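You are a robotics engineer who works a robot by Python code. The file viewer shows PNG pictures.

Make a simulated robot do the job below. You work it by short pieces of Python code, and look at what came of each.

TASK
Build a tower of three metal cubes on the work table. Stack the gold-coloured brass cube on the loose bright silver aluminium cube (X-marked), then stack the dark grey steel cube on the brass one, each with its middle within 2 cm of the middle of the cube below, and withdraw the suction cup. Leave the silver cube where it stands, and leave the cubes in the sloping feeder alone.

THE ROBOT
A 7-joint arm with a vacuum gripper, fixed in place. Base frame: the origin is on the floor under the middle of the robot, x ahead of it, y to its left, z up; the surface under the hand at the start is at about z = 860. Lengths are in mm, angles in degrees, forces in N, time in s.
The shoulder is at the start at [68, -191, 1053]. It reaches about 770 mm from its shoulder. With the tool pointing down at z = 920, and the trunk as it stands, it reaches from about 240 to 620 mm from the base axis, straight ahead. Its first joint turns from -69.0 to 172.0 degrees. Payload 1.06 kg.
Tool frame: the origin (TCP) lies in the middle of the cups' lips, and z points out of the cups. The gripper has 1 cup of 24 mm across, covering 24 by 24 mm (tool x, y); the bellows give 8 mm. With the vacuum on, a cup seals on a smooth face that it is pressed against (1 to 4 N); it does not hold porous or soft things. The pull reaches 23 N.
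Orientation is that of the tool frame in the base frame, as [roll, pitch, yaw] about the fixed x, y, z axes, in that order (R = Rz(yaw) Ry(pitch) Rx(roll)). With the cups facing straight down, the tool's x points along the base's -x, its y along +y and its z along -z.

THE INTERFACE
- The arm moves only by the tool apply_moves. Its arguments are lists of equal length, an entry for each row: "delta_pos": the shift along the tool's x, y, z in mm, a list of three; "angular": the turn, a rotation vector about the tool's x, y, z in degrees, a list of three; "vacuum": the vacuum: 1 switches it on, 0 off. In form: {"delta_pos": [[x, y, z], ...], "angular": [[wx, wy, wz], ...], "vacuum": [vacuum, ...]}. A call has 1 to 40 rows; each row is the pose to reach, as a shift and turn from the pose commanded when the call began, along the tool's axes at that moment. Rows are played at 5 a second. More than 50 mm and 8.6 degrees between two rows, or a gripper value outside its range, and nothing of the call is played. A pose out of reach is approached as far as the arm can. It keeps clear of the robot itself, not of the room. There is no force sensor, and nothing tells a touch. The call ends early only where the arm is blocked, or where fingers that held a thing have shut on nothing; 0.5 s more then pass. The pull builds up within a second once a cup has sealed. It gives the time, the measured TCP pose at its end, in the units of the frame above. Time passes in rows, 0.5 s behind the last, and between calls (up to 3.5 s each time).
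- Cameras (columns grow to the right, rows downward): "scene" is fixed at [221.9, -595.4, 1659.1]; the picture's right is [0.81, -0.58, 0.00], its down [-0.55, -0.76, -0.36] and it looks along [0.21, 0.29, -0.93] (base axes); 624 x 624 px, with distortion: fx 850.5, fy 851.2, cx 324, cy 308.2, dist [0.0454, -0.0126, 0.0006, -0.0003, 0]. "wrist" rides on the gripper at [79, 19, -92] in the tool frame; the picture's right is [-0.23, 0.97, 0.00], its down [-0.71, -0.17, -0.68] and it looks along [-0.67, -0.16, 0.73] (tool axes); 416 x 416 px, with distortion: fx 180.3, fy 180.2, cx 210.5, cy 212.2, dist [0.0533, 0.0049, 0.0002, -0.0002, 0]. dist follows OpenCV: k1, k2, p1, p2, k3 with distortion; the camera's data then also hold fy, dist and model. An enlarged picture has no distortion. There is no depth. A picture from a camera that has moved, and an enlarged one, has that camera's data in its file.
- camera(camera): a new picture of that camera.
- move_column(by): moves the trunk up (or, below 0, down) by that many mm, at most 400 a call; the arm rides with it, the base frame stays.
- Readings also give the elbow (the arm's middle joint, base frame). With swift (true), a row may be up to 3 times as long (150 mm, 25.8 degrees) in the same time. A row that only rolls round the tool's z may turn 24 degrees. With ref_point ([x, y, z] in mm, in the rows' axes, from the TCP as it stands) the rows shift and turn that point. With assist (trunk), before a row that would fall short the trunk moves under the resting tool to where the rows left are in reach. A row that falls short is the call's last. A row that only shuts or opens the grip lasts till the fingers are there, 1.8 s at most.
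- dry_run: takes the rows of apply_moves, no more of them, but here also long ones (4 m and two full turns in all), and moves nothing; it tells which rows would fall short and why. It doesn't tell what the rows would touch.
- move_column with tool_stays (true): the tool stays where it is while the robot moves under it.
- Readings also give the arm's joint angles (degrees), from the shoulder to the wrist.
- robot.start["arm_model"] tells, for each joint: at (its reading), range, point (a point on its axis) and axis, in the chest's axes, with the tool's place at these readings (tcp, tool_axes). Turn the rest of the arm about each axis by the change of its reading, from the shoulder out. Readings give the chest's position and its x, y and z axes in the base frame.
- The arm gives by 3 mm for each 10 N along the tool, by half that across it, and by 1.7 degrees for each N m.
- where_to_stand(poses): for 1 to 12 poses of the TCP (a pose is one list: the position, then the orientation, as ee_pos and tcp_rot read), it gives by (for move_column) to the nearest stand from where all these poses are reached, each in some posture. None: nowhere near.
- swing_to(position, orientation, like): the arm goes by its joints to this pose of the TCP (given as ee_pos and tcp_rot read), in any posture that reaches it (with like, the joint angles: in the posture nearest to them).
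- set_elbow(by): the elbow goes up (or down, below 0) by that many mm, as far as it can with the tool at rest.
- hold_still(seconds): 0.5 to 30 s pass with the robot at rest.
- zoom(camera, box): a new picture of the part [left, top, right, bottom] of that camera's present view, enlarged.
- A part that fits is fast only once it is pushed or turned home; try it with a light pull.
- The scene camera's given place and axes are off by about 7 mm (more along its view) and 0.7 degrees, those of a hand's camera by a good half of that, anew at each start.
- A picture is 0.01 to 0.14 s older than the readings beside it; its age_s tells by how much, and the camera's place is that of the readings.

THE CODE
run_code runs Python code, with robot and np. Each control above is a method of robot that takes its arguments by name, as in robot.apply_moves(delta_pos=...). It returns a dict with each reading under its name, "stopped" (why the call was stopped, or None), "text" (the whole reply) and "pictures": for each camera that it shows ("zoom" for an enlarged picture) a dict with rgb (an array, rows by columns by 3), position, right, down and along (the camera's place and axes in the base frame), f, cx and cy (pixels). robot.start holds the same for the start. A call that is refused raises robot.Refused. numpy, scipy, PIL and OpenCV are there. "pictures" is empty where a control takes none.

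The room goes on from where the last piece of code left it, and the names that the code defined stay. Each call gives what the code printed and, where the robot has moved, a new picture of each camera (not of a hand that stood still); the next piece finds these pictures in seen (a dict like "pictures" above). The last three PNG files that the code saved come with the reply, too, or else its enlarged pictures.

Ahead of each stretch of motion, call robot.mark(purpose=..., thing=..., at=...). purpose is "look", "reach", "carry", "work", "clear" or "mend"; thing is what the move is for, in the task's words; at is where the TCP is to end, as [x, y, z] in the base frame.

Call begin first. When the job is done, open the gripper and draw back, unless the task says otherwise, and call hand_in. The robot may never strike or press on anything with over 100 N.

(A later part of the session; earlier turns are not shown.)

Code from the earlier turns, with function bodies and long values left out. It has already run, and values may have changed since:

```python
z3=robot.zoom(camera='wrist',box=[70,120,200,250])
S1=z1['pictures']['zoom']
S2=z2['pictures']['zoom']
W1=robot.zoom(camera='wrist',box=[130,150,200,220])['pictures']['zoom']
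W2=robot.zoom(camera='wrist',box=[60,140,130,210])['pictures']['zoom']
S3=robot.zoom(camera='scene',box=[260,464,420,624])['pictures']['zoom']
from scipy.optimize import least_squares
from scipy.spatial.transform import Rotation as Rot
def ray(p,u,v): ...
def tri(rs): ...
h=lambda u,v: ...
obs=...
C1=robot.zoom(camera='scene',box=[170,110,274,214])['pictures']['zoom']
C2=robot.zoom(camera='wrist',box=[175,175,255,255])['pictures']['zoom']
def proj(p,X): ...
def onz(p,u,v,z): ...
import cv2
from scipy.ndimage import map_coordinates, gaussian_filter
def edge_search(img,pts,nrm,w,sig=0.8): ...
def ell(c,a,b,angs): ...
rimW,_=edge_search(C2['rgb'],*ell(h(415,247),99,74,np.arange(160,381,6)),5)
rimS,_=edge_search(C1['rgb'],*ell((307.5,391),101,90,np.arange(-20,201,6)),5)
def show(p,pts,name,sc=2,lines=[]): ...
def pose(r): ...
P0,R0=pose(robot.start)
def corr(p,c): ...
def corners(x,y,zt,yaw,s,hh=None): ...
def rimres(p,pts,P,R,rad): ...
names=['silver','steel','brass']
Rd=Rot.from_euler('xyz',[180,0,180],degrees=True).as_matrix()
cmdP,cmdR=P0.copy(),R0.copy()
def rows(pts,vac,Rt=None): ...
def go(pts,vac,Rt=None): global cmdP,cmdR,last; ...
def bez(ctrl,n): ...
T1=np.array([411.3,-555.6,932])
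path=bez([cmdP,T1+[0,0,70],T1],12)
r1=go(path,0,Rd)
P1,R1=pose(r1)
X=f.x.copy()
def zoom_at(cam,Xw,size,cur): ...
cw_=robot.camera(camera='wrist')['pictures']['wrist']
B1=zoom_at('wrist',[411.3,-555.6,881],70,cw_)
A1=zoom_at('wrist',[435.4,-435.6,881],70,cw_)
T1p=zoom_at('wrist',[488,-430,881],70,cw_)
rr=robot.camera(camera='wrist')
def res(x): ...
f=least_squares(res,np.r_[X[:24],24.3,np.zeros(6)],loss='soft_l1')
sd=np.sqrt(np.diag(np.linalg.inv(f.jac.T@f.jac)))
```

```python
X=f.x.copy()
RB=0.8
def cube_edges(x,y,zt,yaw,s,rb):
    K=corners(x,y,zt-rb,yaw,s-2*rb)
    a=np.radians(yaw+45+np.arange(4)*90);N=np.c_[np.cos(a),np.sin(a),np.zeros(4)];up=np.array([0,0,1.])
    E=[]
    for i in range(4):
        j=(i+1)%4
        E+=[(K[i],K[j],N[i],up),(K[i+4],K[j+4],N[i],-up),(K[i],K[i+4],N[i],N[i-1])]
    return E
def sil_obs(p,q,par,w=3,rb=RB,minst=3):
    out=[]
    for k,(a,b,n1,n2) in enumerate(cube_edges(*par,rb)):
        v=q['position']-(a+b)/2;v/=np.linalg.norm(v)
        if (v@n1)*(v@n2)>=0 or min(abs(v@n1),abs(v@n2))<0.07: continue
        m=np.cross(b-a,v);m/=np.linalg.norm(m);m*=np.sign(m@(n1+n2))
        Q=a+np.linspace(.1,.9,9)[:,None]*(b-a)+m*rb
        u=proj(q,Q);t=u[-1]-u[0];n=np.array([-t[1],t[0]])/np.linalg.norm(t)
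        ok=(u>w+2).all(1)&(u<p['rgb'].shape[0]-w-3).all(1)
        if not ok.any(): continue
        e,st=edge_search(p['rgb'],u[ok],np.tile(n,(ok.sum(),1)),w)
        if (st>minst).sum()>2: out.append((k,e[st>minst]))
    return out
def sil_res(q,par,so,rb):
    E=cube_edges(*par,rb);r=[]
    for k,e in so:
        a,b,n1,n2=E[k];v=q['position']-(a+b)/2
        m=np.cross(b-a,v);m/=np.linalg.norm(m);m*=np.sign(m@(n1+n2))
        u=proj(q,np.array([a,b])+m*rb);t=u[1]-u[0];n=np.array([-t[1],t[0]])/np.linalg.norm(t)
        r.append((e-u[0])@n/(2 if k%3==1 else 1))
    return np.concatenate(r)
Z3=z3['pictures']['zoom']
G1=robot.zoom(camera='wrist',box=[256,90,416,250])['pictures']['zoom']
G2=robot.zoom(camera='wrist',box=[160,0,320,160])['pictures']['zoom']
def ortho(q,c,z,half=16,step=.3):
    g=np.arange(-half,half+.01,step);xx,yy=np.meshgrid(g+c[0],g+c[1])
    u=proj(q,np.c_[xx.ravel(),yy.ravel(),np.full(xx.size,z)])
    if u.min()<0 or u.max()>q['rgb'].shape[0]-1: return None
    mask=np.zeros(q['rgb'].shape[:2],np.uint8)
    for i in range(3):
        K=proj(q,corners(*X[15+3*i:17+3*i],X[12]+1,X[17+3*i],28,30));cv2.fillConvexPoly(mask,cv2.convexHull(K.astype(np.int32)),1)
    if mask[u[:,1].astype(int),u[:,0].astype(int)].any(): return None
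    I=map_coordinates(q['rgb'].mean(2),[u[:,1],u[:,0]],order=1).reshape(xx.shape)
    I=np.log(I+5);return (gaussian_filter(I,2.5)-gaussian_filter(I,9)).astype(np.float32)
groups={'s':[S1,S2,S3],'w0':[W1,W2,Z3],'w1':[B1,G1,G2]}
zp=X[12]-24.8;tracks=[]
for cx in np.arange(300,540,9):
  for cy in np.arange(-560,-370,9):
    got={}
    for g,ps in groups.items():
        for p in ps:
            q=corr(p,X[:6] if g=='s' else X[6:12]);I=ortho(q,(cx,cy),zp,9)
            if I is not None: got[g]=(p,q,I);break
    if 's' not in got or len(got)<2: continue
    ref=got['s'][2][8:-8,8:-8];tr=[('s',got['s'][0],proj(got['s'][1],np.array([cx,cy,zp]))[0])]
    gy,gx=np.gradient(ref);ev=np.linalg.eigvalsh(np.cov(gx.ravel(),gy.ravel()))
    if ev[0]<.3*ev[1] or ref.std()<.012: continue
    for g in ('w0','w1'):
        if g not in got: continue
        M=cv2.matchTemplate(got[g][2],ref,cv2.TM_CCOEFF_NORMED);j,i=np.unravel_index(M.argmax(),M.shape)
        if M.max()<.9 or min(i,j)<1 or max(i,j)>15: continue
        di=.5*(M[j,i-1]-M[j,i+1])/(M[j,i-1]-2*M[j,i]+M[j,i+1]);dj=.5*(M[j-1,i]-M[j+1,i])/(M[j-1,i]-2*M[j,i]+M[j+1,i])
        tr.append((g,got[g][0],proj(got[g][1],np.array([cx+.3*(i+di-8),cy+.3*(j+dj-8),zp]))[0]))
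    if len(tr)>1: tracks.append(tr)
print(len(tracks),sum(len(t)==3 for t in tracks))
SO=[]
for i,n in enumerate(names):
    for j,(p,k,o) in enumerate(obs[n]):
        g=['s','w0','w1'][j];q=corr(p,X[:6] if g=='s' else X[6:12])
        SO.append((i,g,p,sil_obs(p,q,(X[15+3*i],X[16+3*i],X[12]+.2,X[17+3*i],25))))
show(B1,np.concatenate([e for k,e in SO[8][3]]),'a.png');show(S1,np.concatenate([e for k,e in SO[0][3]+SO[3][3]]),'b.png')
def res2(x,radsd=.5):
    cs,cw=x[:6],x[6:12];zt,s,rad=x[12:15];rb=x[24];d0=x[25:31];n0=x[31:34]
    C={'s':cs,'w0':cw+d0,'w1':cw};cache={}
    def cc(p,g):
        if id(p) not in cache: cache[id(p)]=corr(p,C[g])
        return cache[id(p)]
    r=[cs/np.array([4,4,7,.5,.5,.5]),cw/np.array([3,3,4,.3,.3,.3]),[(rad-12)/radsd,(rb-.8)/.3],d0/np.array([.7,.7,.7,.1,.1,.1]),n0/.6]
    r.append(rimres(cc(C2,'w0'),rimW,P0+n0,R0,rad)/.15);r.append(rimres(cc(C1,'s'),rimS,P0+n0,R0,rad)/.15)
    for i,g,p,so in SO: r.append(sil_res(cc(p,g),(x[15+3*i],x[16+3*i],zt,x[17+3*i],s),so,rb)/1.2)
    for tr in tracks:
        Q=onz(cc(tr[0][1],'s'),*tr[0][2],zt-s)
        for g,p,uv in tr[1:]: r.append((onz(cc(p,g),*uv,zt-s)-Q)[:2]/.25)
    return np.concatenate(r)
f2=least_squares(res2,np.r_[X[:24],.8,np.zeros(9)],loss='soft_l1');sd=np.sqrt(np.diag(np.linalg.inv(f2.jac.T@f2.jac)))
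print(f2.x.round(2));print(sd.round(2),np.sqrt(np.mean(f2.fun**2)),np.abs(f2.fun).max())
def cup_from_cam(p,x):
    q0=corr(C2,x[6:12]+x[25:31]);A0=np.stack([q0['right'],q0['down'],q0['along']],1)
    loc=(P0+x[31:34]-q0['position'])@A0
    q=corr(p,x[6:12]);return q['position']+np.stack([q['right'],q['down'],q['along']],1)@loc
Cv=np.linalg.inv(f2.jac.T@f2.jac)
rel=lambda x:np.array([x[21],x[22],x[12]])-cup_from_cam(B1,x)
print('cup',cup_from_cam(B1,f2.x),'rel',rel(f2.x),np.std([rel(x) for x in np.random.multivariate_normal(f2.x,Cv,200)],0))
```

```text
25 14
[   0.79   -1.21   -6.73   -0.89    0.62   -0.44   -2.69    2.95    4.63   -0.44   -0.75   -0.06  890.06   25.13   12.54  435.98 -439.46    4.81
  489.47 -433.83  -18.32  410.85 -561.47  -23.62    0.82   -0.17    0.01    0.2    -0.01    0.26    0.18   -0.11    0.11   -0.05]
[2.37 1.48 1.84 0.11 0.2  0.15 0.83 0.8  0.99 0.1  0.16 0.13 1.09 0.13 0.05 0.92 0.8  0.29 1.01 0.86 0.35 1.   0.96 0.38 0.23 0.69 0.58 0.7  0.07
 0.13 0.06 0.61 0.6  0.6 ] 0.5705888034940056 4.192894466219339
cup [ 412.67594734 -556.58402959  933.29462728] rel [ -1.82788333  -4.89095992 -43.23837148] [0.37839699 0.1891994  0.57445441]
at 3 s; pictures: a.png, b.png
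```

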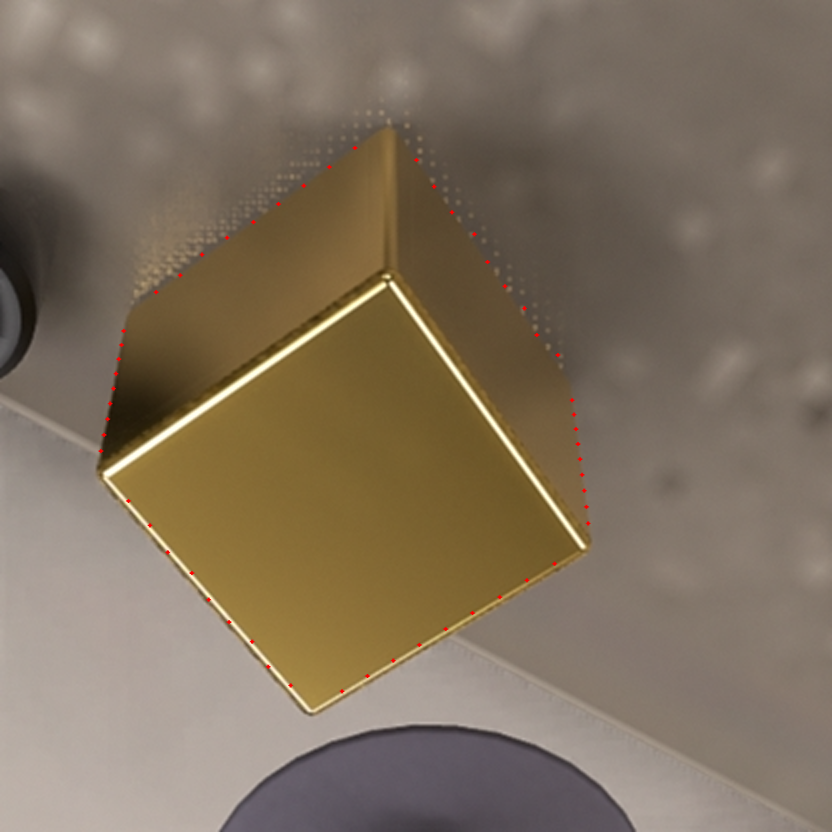

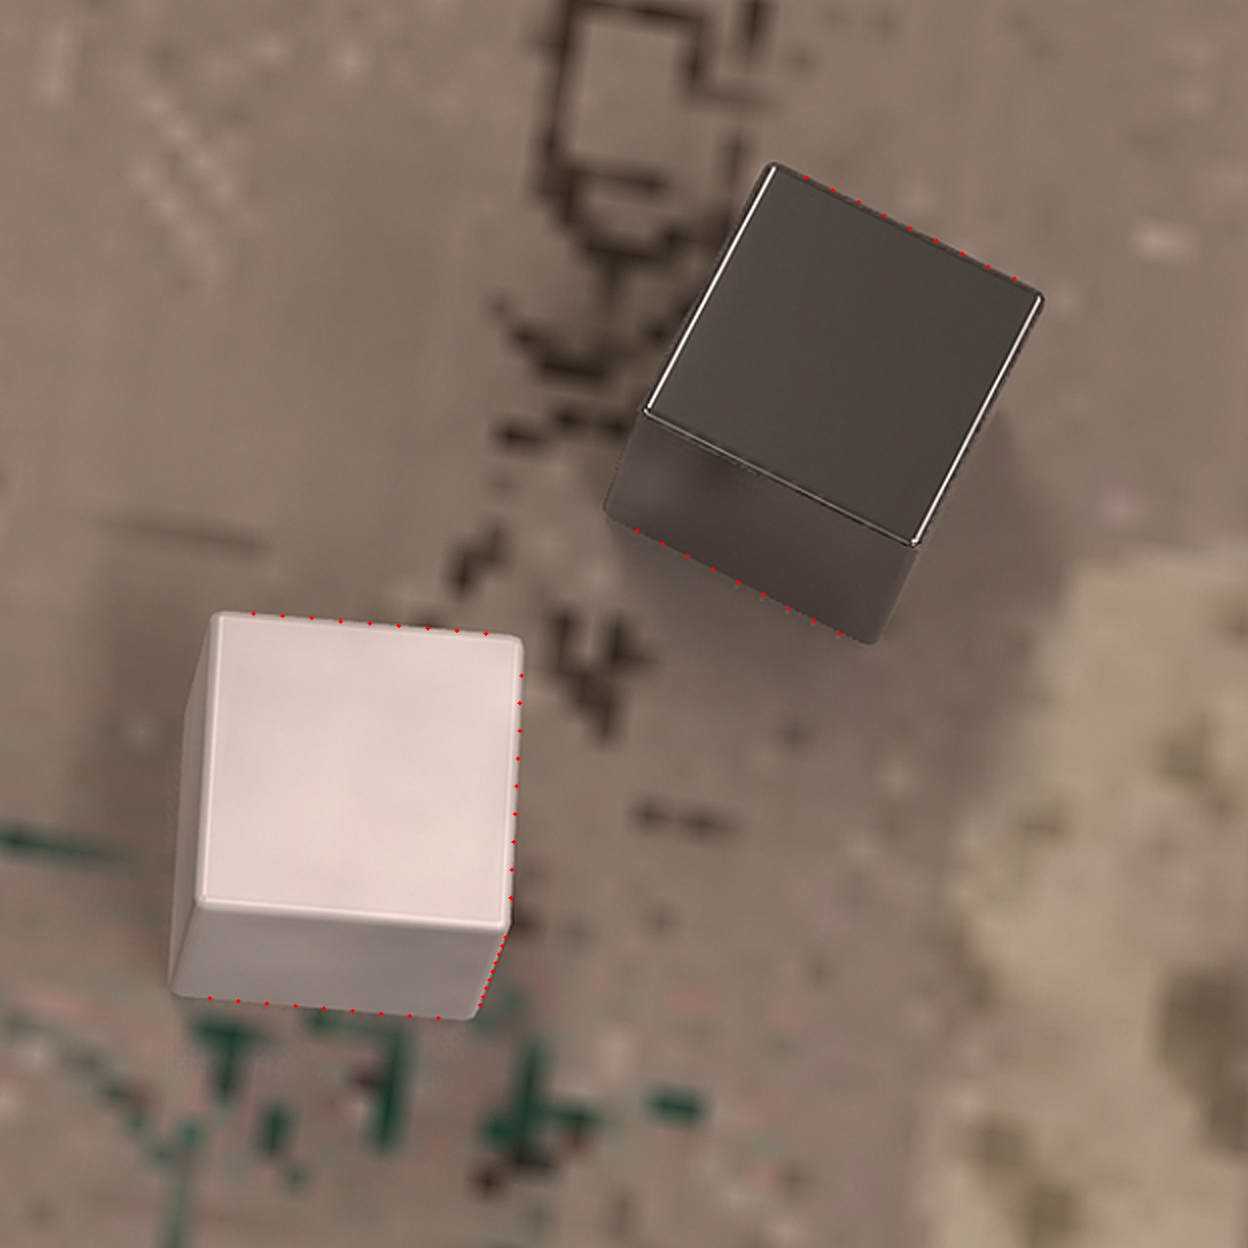

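```python
X=f2.x.copy()
T=cmdP+rel(X)+[0,0,5]
robot.mark(purpose='reach',thing='brass cube',at=[410.8,-561.5,887])
r2=go(bez([cmdP,T+[0,0,20],T],5),0)
cw_=robot.camera(camera='wrist')['pictures']['wrist']
B2=zoom_at('wrist',[410.8,-561.5,883],70,cw_)
def overlay(p,cubes,name,x=None,cam='w',sc=2):
    x=X if x is None else x
    q=corr(p,x[6:12] if cam=='w' else x[:6]);L=[]
    for c in cubes:
        u=proj(q,corners(*c,x[13]))
        for i in range(4): L+=[(u[i],u[(i+1)%4]),(u[i+4],u[(i+1)%4+4]),(u[i],u[i+4])]
    show(p,[],name,sc,L)
overlay(B2,[(X[21],X[22],X[12],X[23])],'a.png');show(B2,[],'b.png')
print(cup_from_cam(B2,X),X[21:23],X[12])
```

```text
clock: 4.3
ee_pos: [410.9, -562.0, 894.3]
tcp_rot: [179.9, 0.0, 180.0]
joint angles: [3.0, 106.1, 15.8, 86.5, 105.3, -79.2, 1.0]
elbow: [134.5, -480.2, 1120.9]
joints allow a turn about the tool's z of: [200.0, -170.0]
trunk travel left (down, up): [-348.0, 145.0]
chest position: [49.6, 0.1, 1062.1]
chest axes: [[0.8673, 0.0, -0.4978], [0.0, 1.0, 0.0], [0.4978, 0.0, 0.8673]] 
stopped None cmd [ 409.5 -560.5  893.8]
[ 411.30312397 -561.59899412  892.11457485] [ 410.848064   -561.47498951] 890.056255806561
at 4 s; pictures: scene, wrist, a.png, b.png
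```

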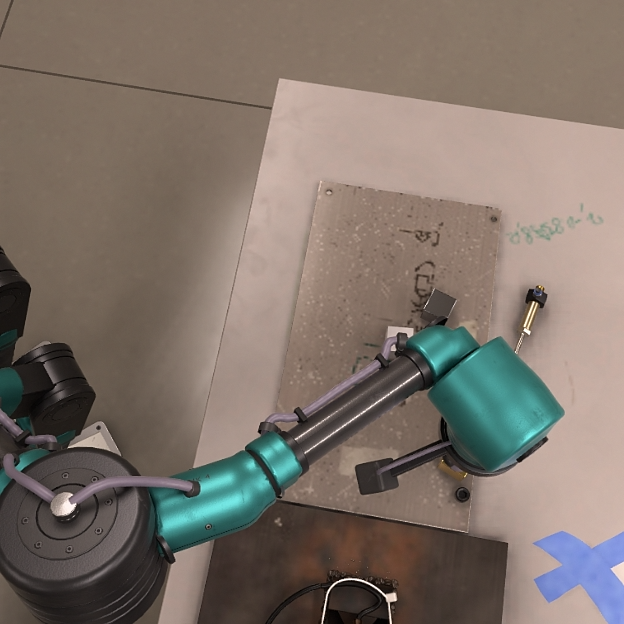

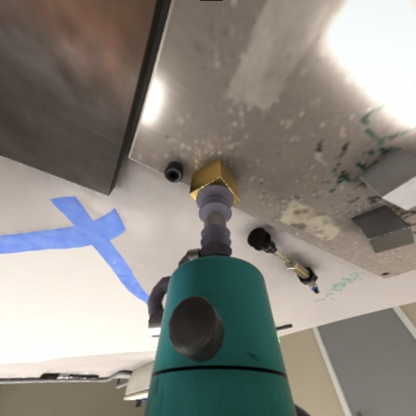

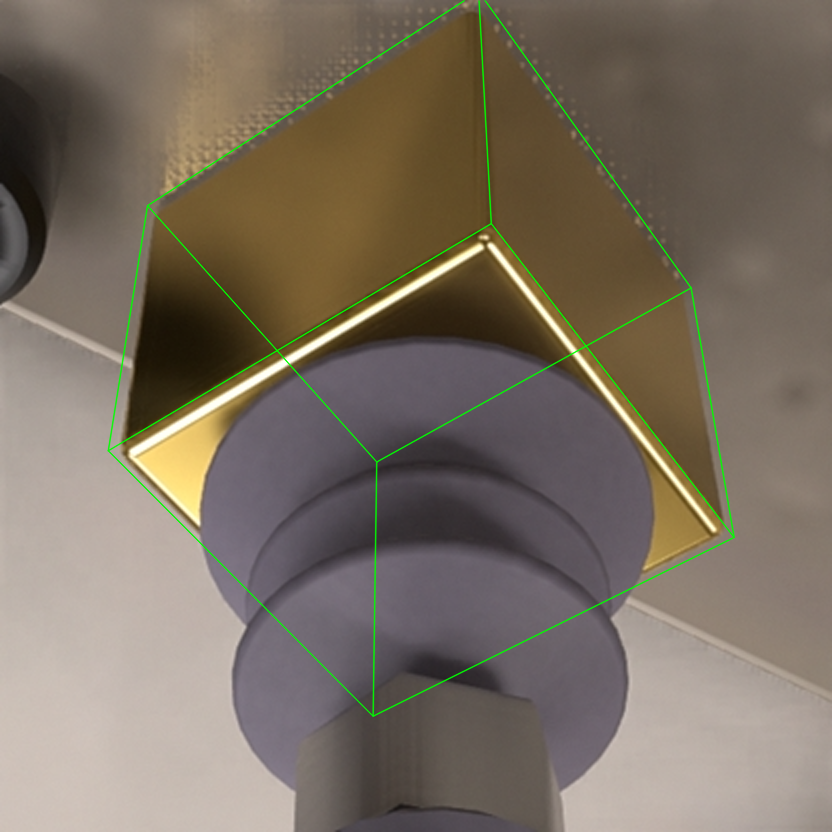

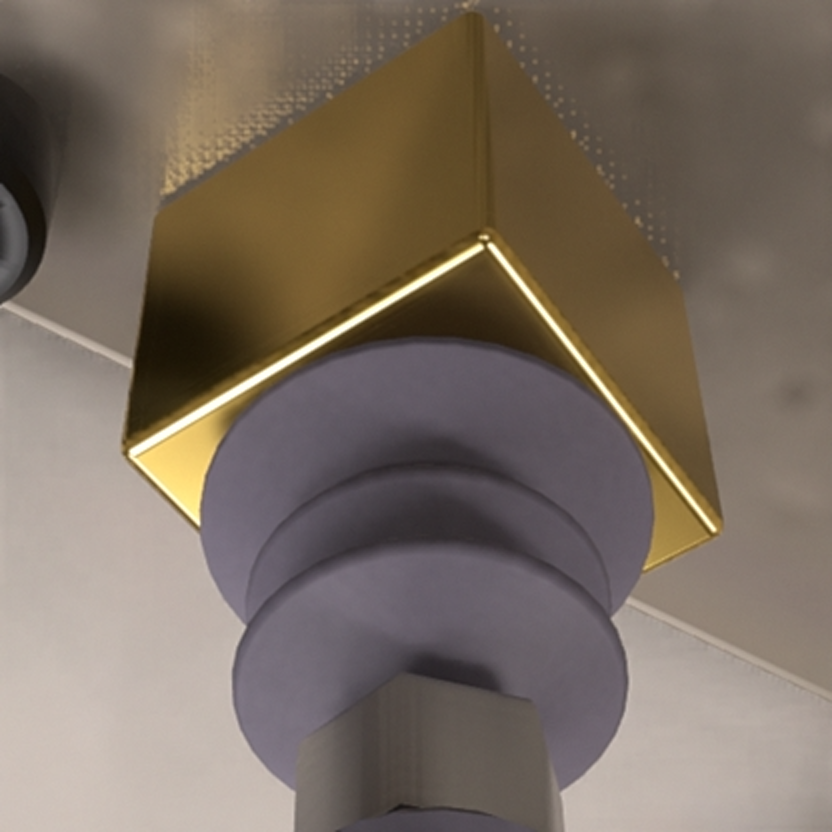

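```python
def fitcube(p,o,init,s=24.62,fixz=None):
    q=corr(p,X[6:12])
    g=lambda c:(proj(q,corners(c[0],c[1],c[2] if fixz is None else fixz,c[3],s)[list(o)])-np.array(list(o.values()))).ravel()
    r=least_squares(g,init);return r.x,np.abs(r.fun).max()
for p,o in [(B2,{1:h(721,532),2:h(485,237),3:h(124,453),6:h(474,11),7:h(157,212),5:h(683,292)}),(B1,obs['brass'][2][2])]:
    c,e=fitcube(p,o,[411,-561,890,-23]);print(c.round(2),e.round(1),(c[:3]-cup_from_cam(p,X)).round(2))
```

```text
[ 412.64 -561.85  887.66  -23.3 ] 2.2 [ 1.34 -0.25 -4.45]
[ 411.24 -561.47  889.78  -23.42] 3.3 [ -1.44  -4.88 -43.51]
at 4 s; pictures: none, as the robot has not moved
```

```python
a=cmdP+[0.8,-0.2,-4.0];b=cmdP+[0.8,-0.2,-8.0]
r3=go([a,b,b,b,b],[0,0,1,1,1])
cw_=robot.camera(camera='wrist')['pictures']['wrist']
B3=zoom_at('wrist',[410.8,-561.5,881],70,cw_);show(B3,[],'a.png')
print(cup_from_cam(B3,X))
```

```text
clock: 6.0
ee_pos: [409.9, -560.2, 887.3]
tcp_rot: [179.9, 0.1, 180.0]
joint angles: [2.2, 105.9, 15.7, 86.8, 105.0, -78.2, 1.1]
elbow: [134.3, -479.5, 1116.5]
joints allow a turn about the tool's z of: [200.0, -170.0]
trunk travel left (down, up): [-348.0, 145.0]
chest position: [49.5, 0.2, 1062.1]
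chest axes: [[0.8673, 0.0, -0.4977], [0.0, 1.0, -0.0001], [0.4977, 0.0001, 0.8673]] 
stopped None cmd [ 410.3 -560.7  885.8]
[ 411.96835782 -561.18211039  888.09422734]
at 6 s; pictures: scene, wrist, a.png
```

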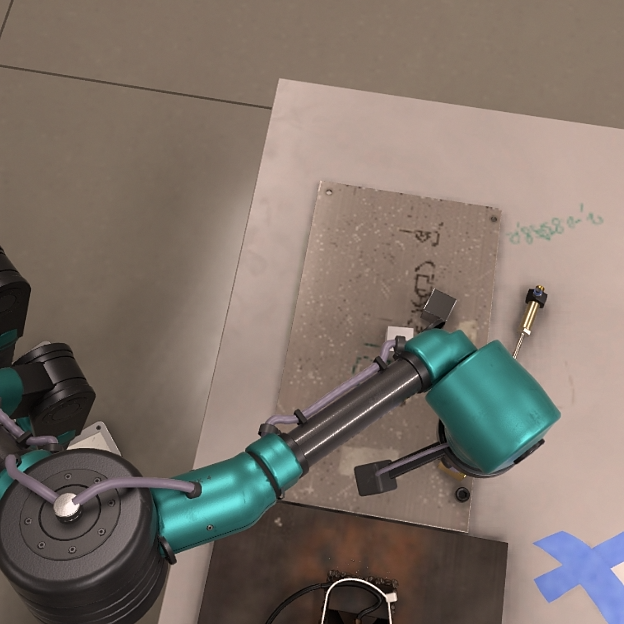

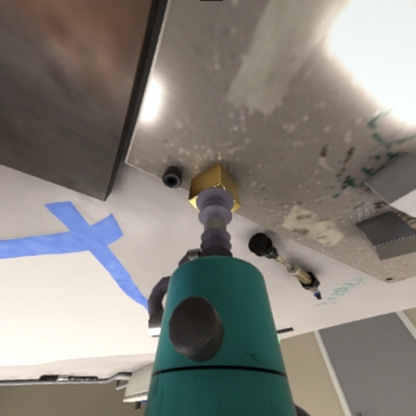

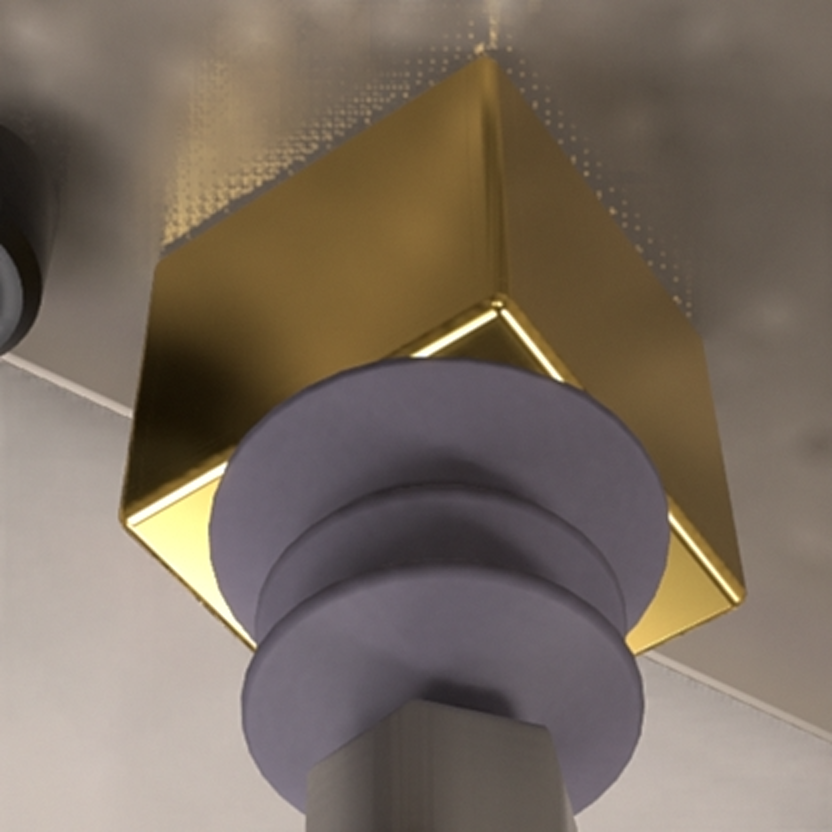

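```python
def rimfit(p,c,a,b):
    pts,_=edge_search(p['rgb'],*ell(h(*c),a/2,b/2,np.arange(160,381,6)),4)
    q=corr(p,X[6:12]);P=cup_from_cam(p,X)
    r=least_squares(lambda d:rimres(q,pts,P+d,Rd,X[14]),np.zeros(3),loss='soft_l1',f_scale=.1)
    r1=least_squares(lambda d:rimres(q,pts,P+[0,0,d[0]],Rd,X[14]),np.zeros(1),loss='soft_l1',f_scale=.1)
    return r.x.round(2),r1.x.round(2),pts
c,e=fitcube(B3,{1:h(744,600),2:h(499,301),3:h(121,521),6:h(487,53),7:h(157,266),5:h(703,345)},[411,-561,890,-23]);print(c.round(2),e.round(1),(c[:3]-cup_from_cam(B3,X)).round(2))
d,d1,pts=rimfit(B3,(439,535),230,176);print(d,d1)
print(rimfit(B2,(427,511),227,173)[:2])
q=corr(B3,X[6:12])
r=least_squares(lambda d:rimres(q,pts,c[:3]+[d[0],d[1],0],Rd,d[2]),[0,0,12],loss='soft_l1',f_scale=.1);print('rim on face',r.x.round(2))
```

```text
[ 413.23 -561.53  890.72  -23.28] 1.6 [ 1.26 -0.35  2.62]
[ 0.12 -0.05  2.67] [2.84]
(array([-0.08,  0.01,  0.55]), array([0.44]))
rim on face [-1.1   0.29 12.54]
at 6 s; pictures: none, as the robot has not moved
```

```python
pickB=cmdP.copy()
robot.mark(purpose='carry',thing='brass cube',at=[436,-439.5,913])
r4=go(bez([cmdP,cmdP+[0,0,22],cmdP+[2,10,36]],5),1)
cw_=robot.camera(camera='wrist')['pictures']['wrist']
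B4=zoom_at('wrist',cmdP+[1,-1,-5],70,cw_);show(B4,[],'a.png')
A4=zoom_at('wrist',[436,-439.5,878],84,cw_);show(A4,[],'b.png')
```

```text
clock: 7.3
ee_pos: [411.3, -550.9, 923.2]
tcp_rot: [-180.0, 0.1, 180.0]
joint angles: [7.6, 106.9, 15.9, 88.3, 105.8, -83.3, 2.9]
elbow: [130.9, -478.5, 1128.9]
joints allow a turn about the tool's z of: [200.0, -170.0]
trunk travel left (down, up): [-348.0, 145.0]
chest position: [49.5, 0.1, 1062.1]
chest axes: [[0.8673, 0.0, -0.4977], [0.0, 1.0, 0.0], [0.4977, 0.0, 0.8673]] 
stopped None cmd [ 412.3 -550.7  921.8]
at 7 s; pictures: scene, wrist, a.png, b.png
```

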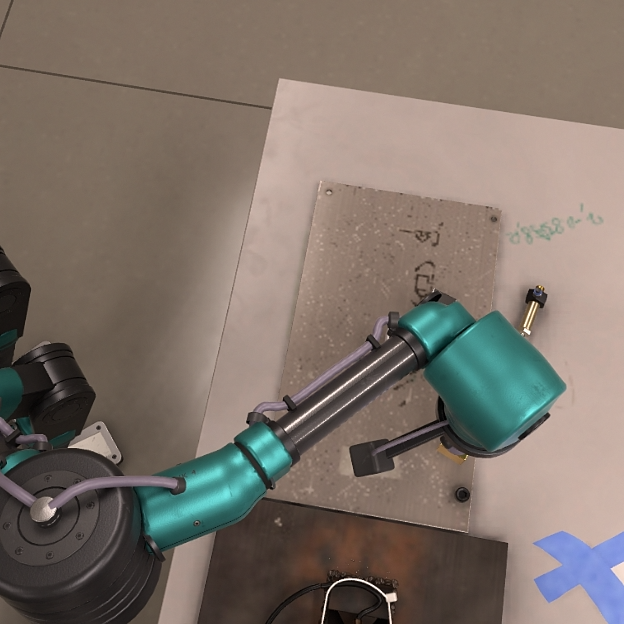

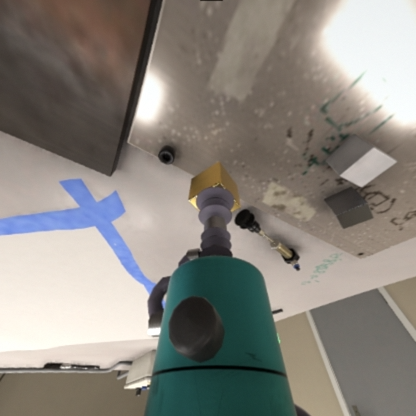

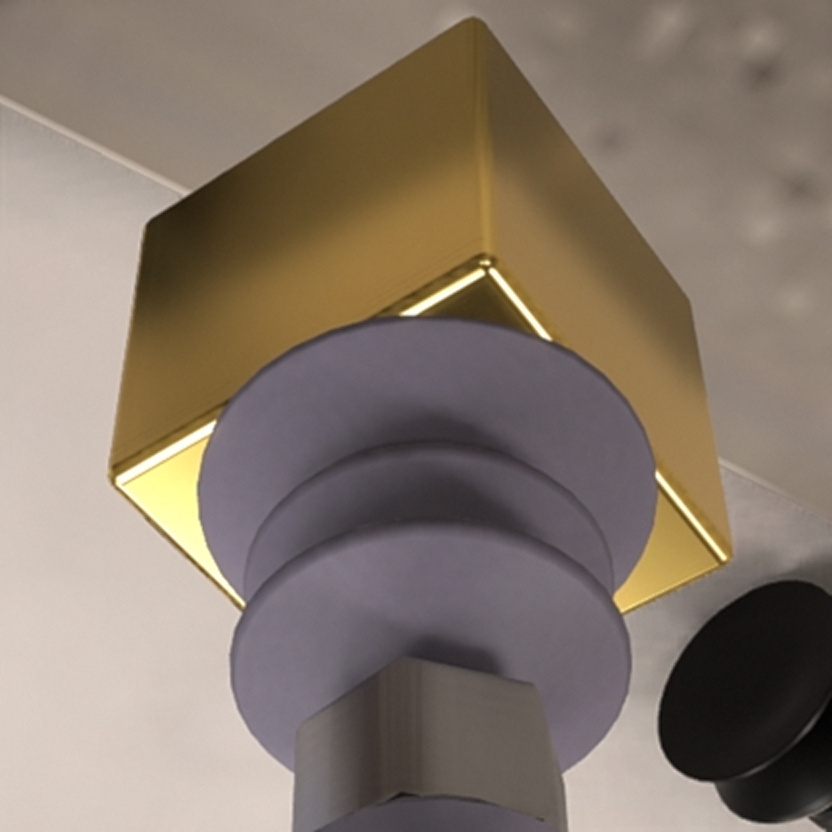

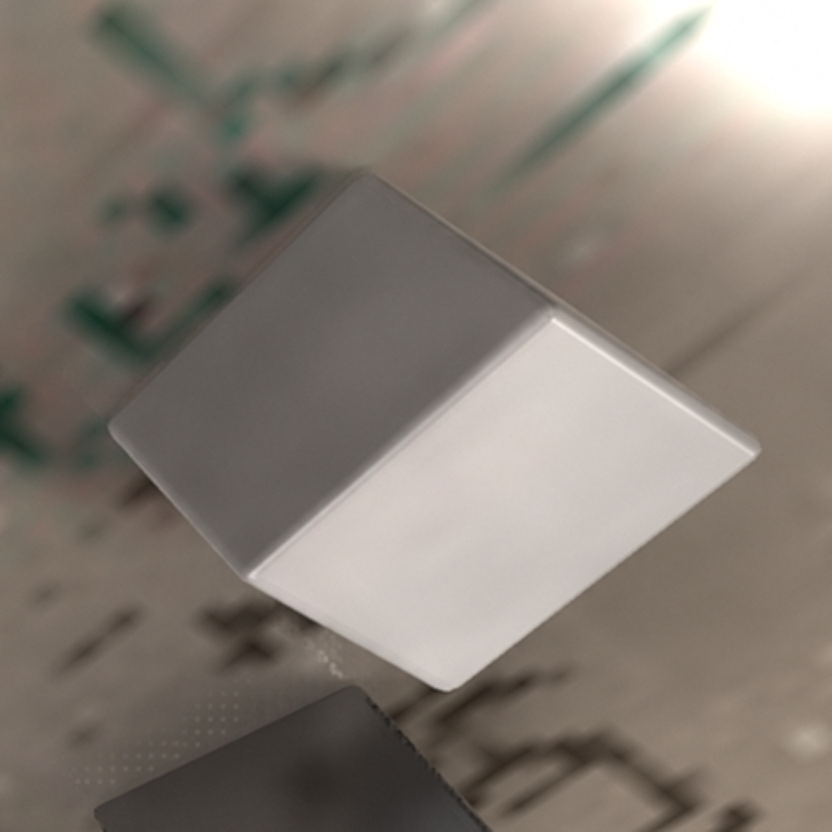

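```python
placeB=pickB+[X[15]-X[21],X[16]-X[22],25.1]
T=placeB+[0,0,8]
r5=go(bez([cmdP,cmdP+[6,30,16],T+[0,-8,26],T],8),1)
cw_=robot.camera(camera='wrist')['pictures']['wrist']
B5=zoom_at('wrist',[436,-439.5,897],90,cw_);show(B5,[],'a.png')
T5=zoom_at('wrist',[489.5,-433.8,880],70,cw_);show(T5,[],'b.png')
overlay(B5,[(X[15],X[16],X[12],X[17])],'c.png')
```

```text
clock: 9.4
ee_pos: [435.1, -440.8, 918.5]
tcp_rot: [179.9, 0.2, -179.9]
joint angles: [4.1, 113.2, 19.4, 105.6, 108.2, -76.8, 22.5]
elbow: [150.3, -466.5, 1156.6]
joints allow a turn about the tool's z of: [170.0, -190.0]
trunk travel left (down, up): [-348.0, 145.0]
chest position: [49.5, -0.0, 1062.1]
chest axes: [[0.8673, 0.0001, -0.4978], [0.0, 1.0, 0.0001], [0.4978, -0.0001, 0.8673]] 
stopped None cmd [ 435.4 -438.7  918.9]
at 9 s; pictures: scene, wrist, a.png, b.png, c.png
```

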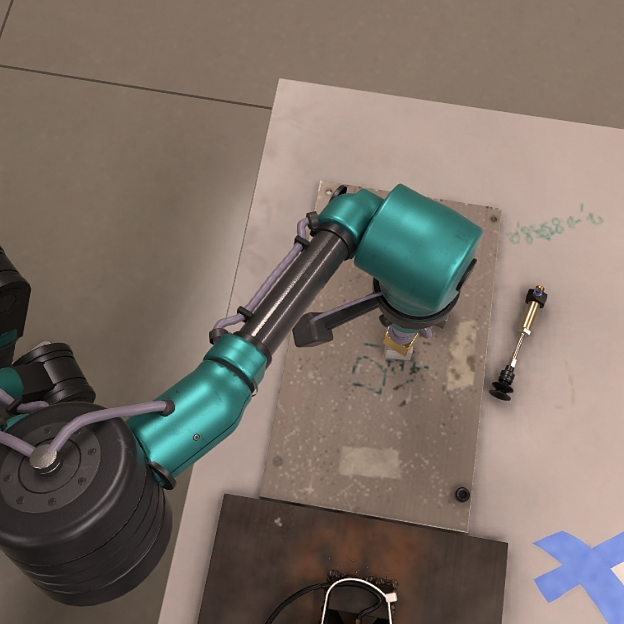

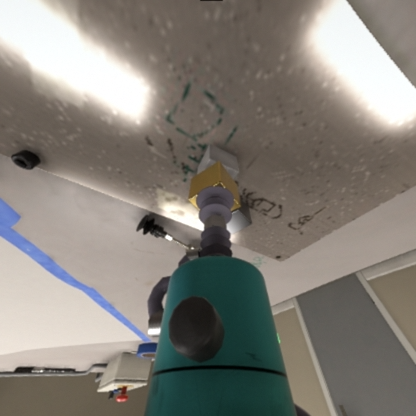

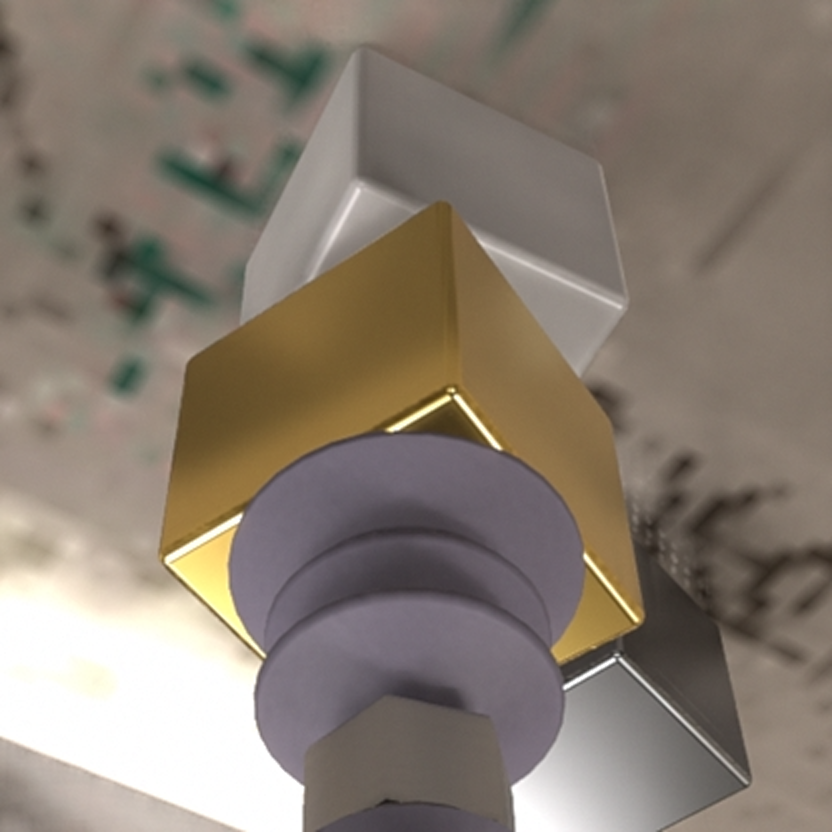

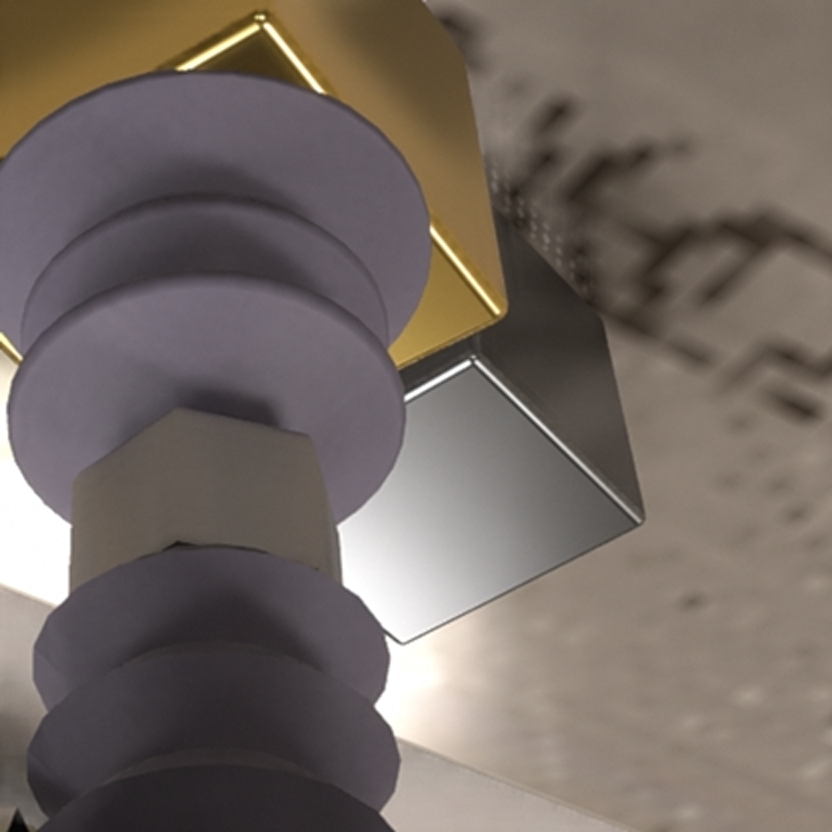

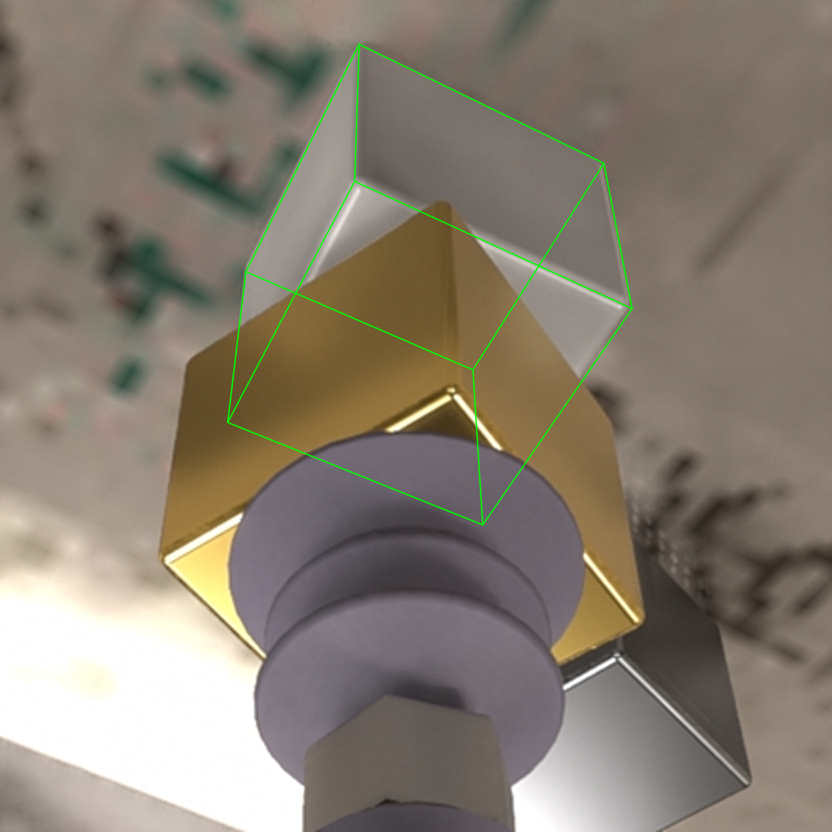

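```python
cb,e=fitcube(B5,{1:h(643,622),2:h(452,390),3:h(162,561),6:h(444,200),7:h(189,362),5:h(611,424)},[436,-439,923,-23]);print(cb.round(2),e,(cb[:3]-cup_from_cam(B5,X)).round(2))
cs_,e=fitcube(B5,{1:h(626,305),2:h(358,181),6:h(362,46),7:h(248,267),5:h(601,163)},[436,-439,890,4]);print(cs_.round(2),e)
ct,e=fitcube(T5,{0:h(404,644),1:h(643,520),2:h(475,358),5:h(604,322)},[489,-434,890,-18],fixz=cs_[2]);print(ct.round(2),e)
print(cs_-cb)
```

```text
[ 435.01 -441.    919.5   -23.17] 0.9667278541792115 [ 1.42 -0.37  1.26]
[ 436.03 -439.44  889.19    4.41] 0.6979935138601547
[ 490.04 -433.75  890.02  -18.22] 1.2079148936081765
[  1.01220121   1.56438153 -30.31624748  27.58961391]
at 9 s; pictures: none, as the robot has not moved
```

```python
s0=cmdP.copy()
r6=go([s0+[0.8,1.3,-2.5],s0+[0.9,1.4,-5.2],s0+[0.9,1.4,-6.8]],1)
cw_=robot.camera(camera='wrist')['pictures']['wrist']
B6=zoom_at('wrist',[436,-439.5,893],90,cw_);show(B6,[],'a.png')
```

```text
clock: 10.3
ee_pos: [436.0, -437.9, 914.2]
tcp_rot: [-180.0, 0.2, 180.0]
joint angles: [2.8, 113.7, 19.7, 105.7, 108.1, -75.8, 22.9]
elbow: [151.1, -461.7, 1154.9]
joints allow a turn about the tool's z of: [170.0, -190.0]
trunk travel left (down, up): [-348.0, 145.0]
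chest position: [49.4, 0.1, 1062.2]
chest axes: [[0.8674, 0.0, -0.4977], [0.0, 1.0, 0.0], [0.4977, 0.0, 0.8674]] 
stopped None cmd [ 436.3 -437.3  912.1]
at 10 s; pictures: scene, wrist, a.png
```

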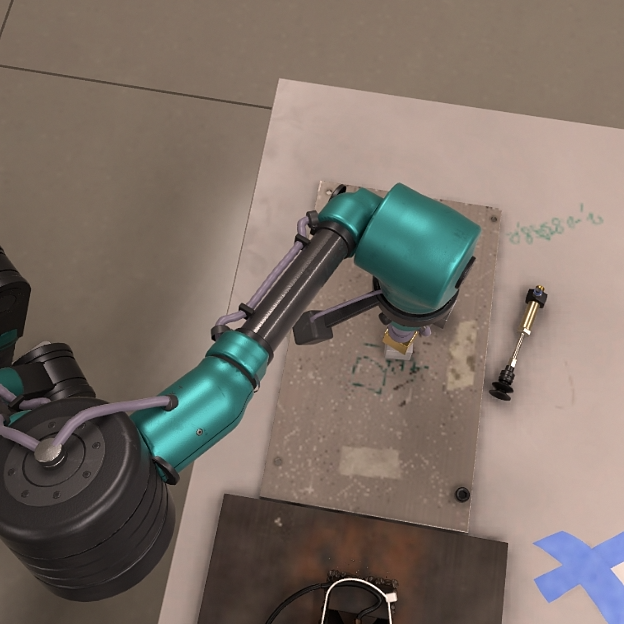

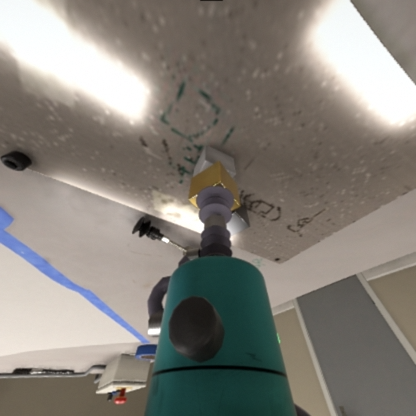

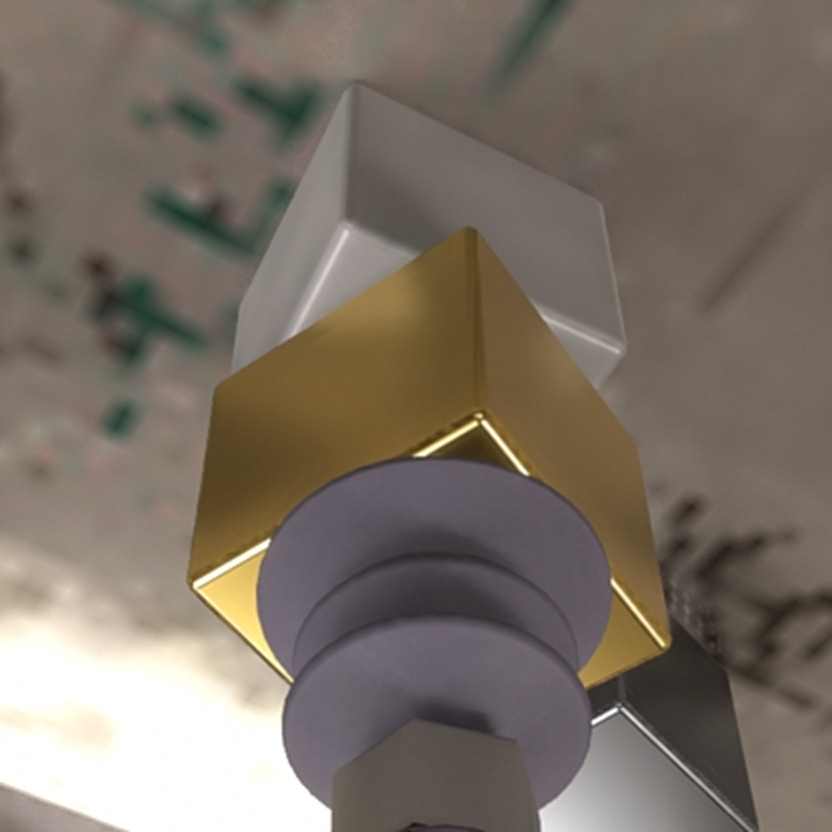

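```python
cb,e=fitcube(B6,{1:h(670,647),2:h(479,415),3:h(189,585),6:h(471,225),7:h(216,387),5:h(637,448)},[436,-439,923,-23]);print(cb.round(2),e,(cb[:3]-cup_from_cam(B6,X)).round(2))
cs_,e=fitcube(B6,{1:h(625,352),2:h(346,223),6:h(355,81),7:h(238,309),5:h(602,202)},[436,-439,890,4]);print(cs_.round(2),e)
print(cs_-cb, cup_from_cam(B6,X))
for p,uv in [(B3,(499,301)),(B4,(487,262)),(B5,(452,390)),(B6,(479,415))]:
    u,v=h(*uv);print((u-p['cx'])/p['f']*110,(v-p['cy'])/p['f']*110)
S6=robot.zoom(camera='scene',box=[370,275,474,379])['pictures']['zoom'];show(S6,[],'a.png',1)
```

```text
[ 438.5  -439.54  914.68  -23.14] 1.0547870252267728 [ 1.23 -0.41  1.23]
[ 437.21 -440.49  890.2     4.18] 1.0523372358976104
[ -1.28479861  -0.95023213 -24.47974129  27.31891666] [ 437.26675444 -439.12839939  913.45038821]
5.770340718674362 -18.160956991249304
5.760100539936697 -18.33504002978961
5.668139479340818 -18.777764509195126
5.638832396219643 -18.916736451728678
at 10 s; pictures: a.png
```

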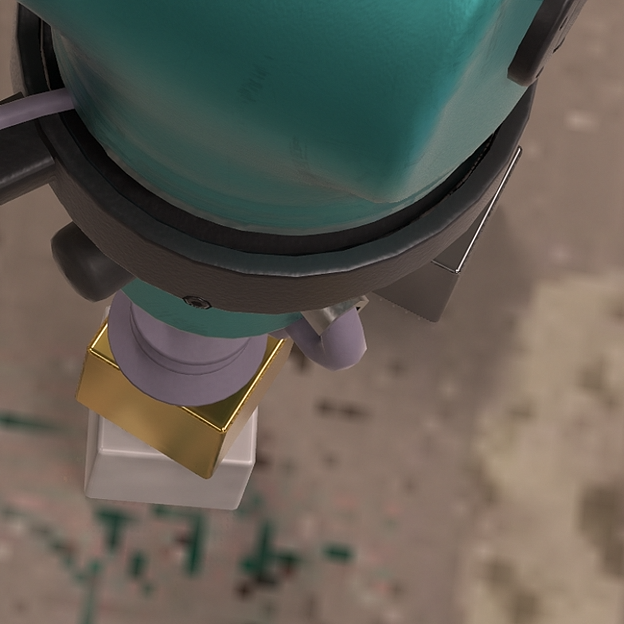

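```python
sil=np.array([X[15],X[16],X[12]-.25,X[17]])
def joint(pw,ow_ref,ref,ow,ps,os_,init,s=24.62):
    def g(v):
        q=corr(pw,X[6:12]);q['position']=q['position']+v[4:7];qs=corr(ps,X[:6])
        e=lambda q,c,o:(proj(q,corners(*c,s)[list(o)])-np.array(list(o.values()))).ravel()
        return np.r_[e(q,ref,ow_ref),e(q,v[:4],ow),e(qs,v[:4],os_),v[4:7]/1.5]
    r=least_squares(g,np.r_[init,0,0,0]);return r.x,np.abs(r.fun).max()
v,e=joint(B6,{1:h(625,352),2:h(346,223),6:h(355,81),7:h(238,309),5:h(602,202)},sil,{1:h(670,647),2:h(479,415),3:h(189,585),6:h(471,225),7:h(216,387),5:h(637,448)},S6,{2:(89,349),3:(223,430),6:(76,398),7:(209,479)},cb)
print(v.round(2),e,v[:3]-sil[:3])
print(proj(corr(S1,X[:6]),corners(*sil,24.62)).round(1))
```

```text
[ 437.07 -438.56  914.51  -23.2    -1.33    0.96   -0.29] 1.970229429396909 [ 1.09162895  0.89880462 24.70340496]
[[260.  317.8]
 [107.  305.4]
 [ 98.4 451.3]
 [253.  463.9]
 [243.4 365.7]
 [ 94.6 353.6]
 [ 86.2 496. ]
 [236.4 508.3]]
at 10 s; pictures: none, as the robot has not moved
```

```python
placeB=cmdP.copy()
robot.mark(purpose='clear',thing='brass cube',at=(placeB+[0,0,18]).tolist())
r7=go([placeB,placeB,placeB,placeB+[0,0,3],placeB+[0,0,10],placeB+[0,0,18]],0)
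S7=robot.zoom(camera='scene',box=[370,275,474,379])['pictures']['zoom'];show(S7,[],'a.png',1)
dd=np.abs(S7['rgb'][440:505,130:250].astype(float)-S6['rgb'][440:505,130:250]).mean();print('change',dd)
if dd<8:
    T=np.array([490.0,-433.1,894.5])
    robot.mark(purpose='reach',thing='steel cube',at=[490,-433.5,887])
    r8=go(bez([cmdP,cmdP+[30,2,12],T+[0,0,45],T],8),0)
    cw_=robot.camera(camera='wrist')['pictures']['wrist']
    T8=zoom_at('wrist',[489.5,-433.8,881],74,cw_);show(T8,[],'b.png')
    S8=robot.zoom(camera='scene',box=[370,275,474,379])['pictures']['zoom'];show(S8,[],'c.png',1)
```

```text
clock: 12.7
ee_pos: [434.9, -438.8, 929.9]
tcp_rot: [-180.0, 0.2, 180.0]
joint angles: [5.0, 113.9, 20.1, 105.2, 109.3, -78.2, 22.4]
elbow: [149.8, -463.6, 1159.4]
joints allow a turn about the tool's z of: [170.0, -190.0]
trunk travel left (down, up): [-348.0, 145.0]
chest position: [49.4, 0.1, 1062.1]
chest axes: [[0.8674, 0.0, -0.4977], [0.0, 1.0, 0.0], [0.4977, 0.0, 0.8674]] 
stopped None cmd [ 436.3 -437.3  930.1]
change 1.2502564102564102
clock: 14.7
ee_pos: [488.7, -433.1, 895.0]
tcp_rot: [-180.0, 0.2, 180.0]
joint angles: [-14.0, 123.7, 27.9, 92.3, 114.2, -69.5, 18.2]
elbow: [212.3, -437.2, 1161.9]
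joints allow a turn about the tool's z of: [170.0, -190.0]
trunk travel left (down, up): [-348.0, 145.0]
chest position: [49.5, -0.0, 1062.1]
chest axes: [[0.8673, 0.0001, -0.4978], [0.0, 1.0, 0.0001], [0.4978, 0.0, 0.8673]] 
stopped None cmd [ 490.  -433.1  894.5]
at 15 s; pictures: scene, wrist, a.png, b.png, c.png
```

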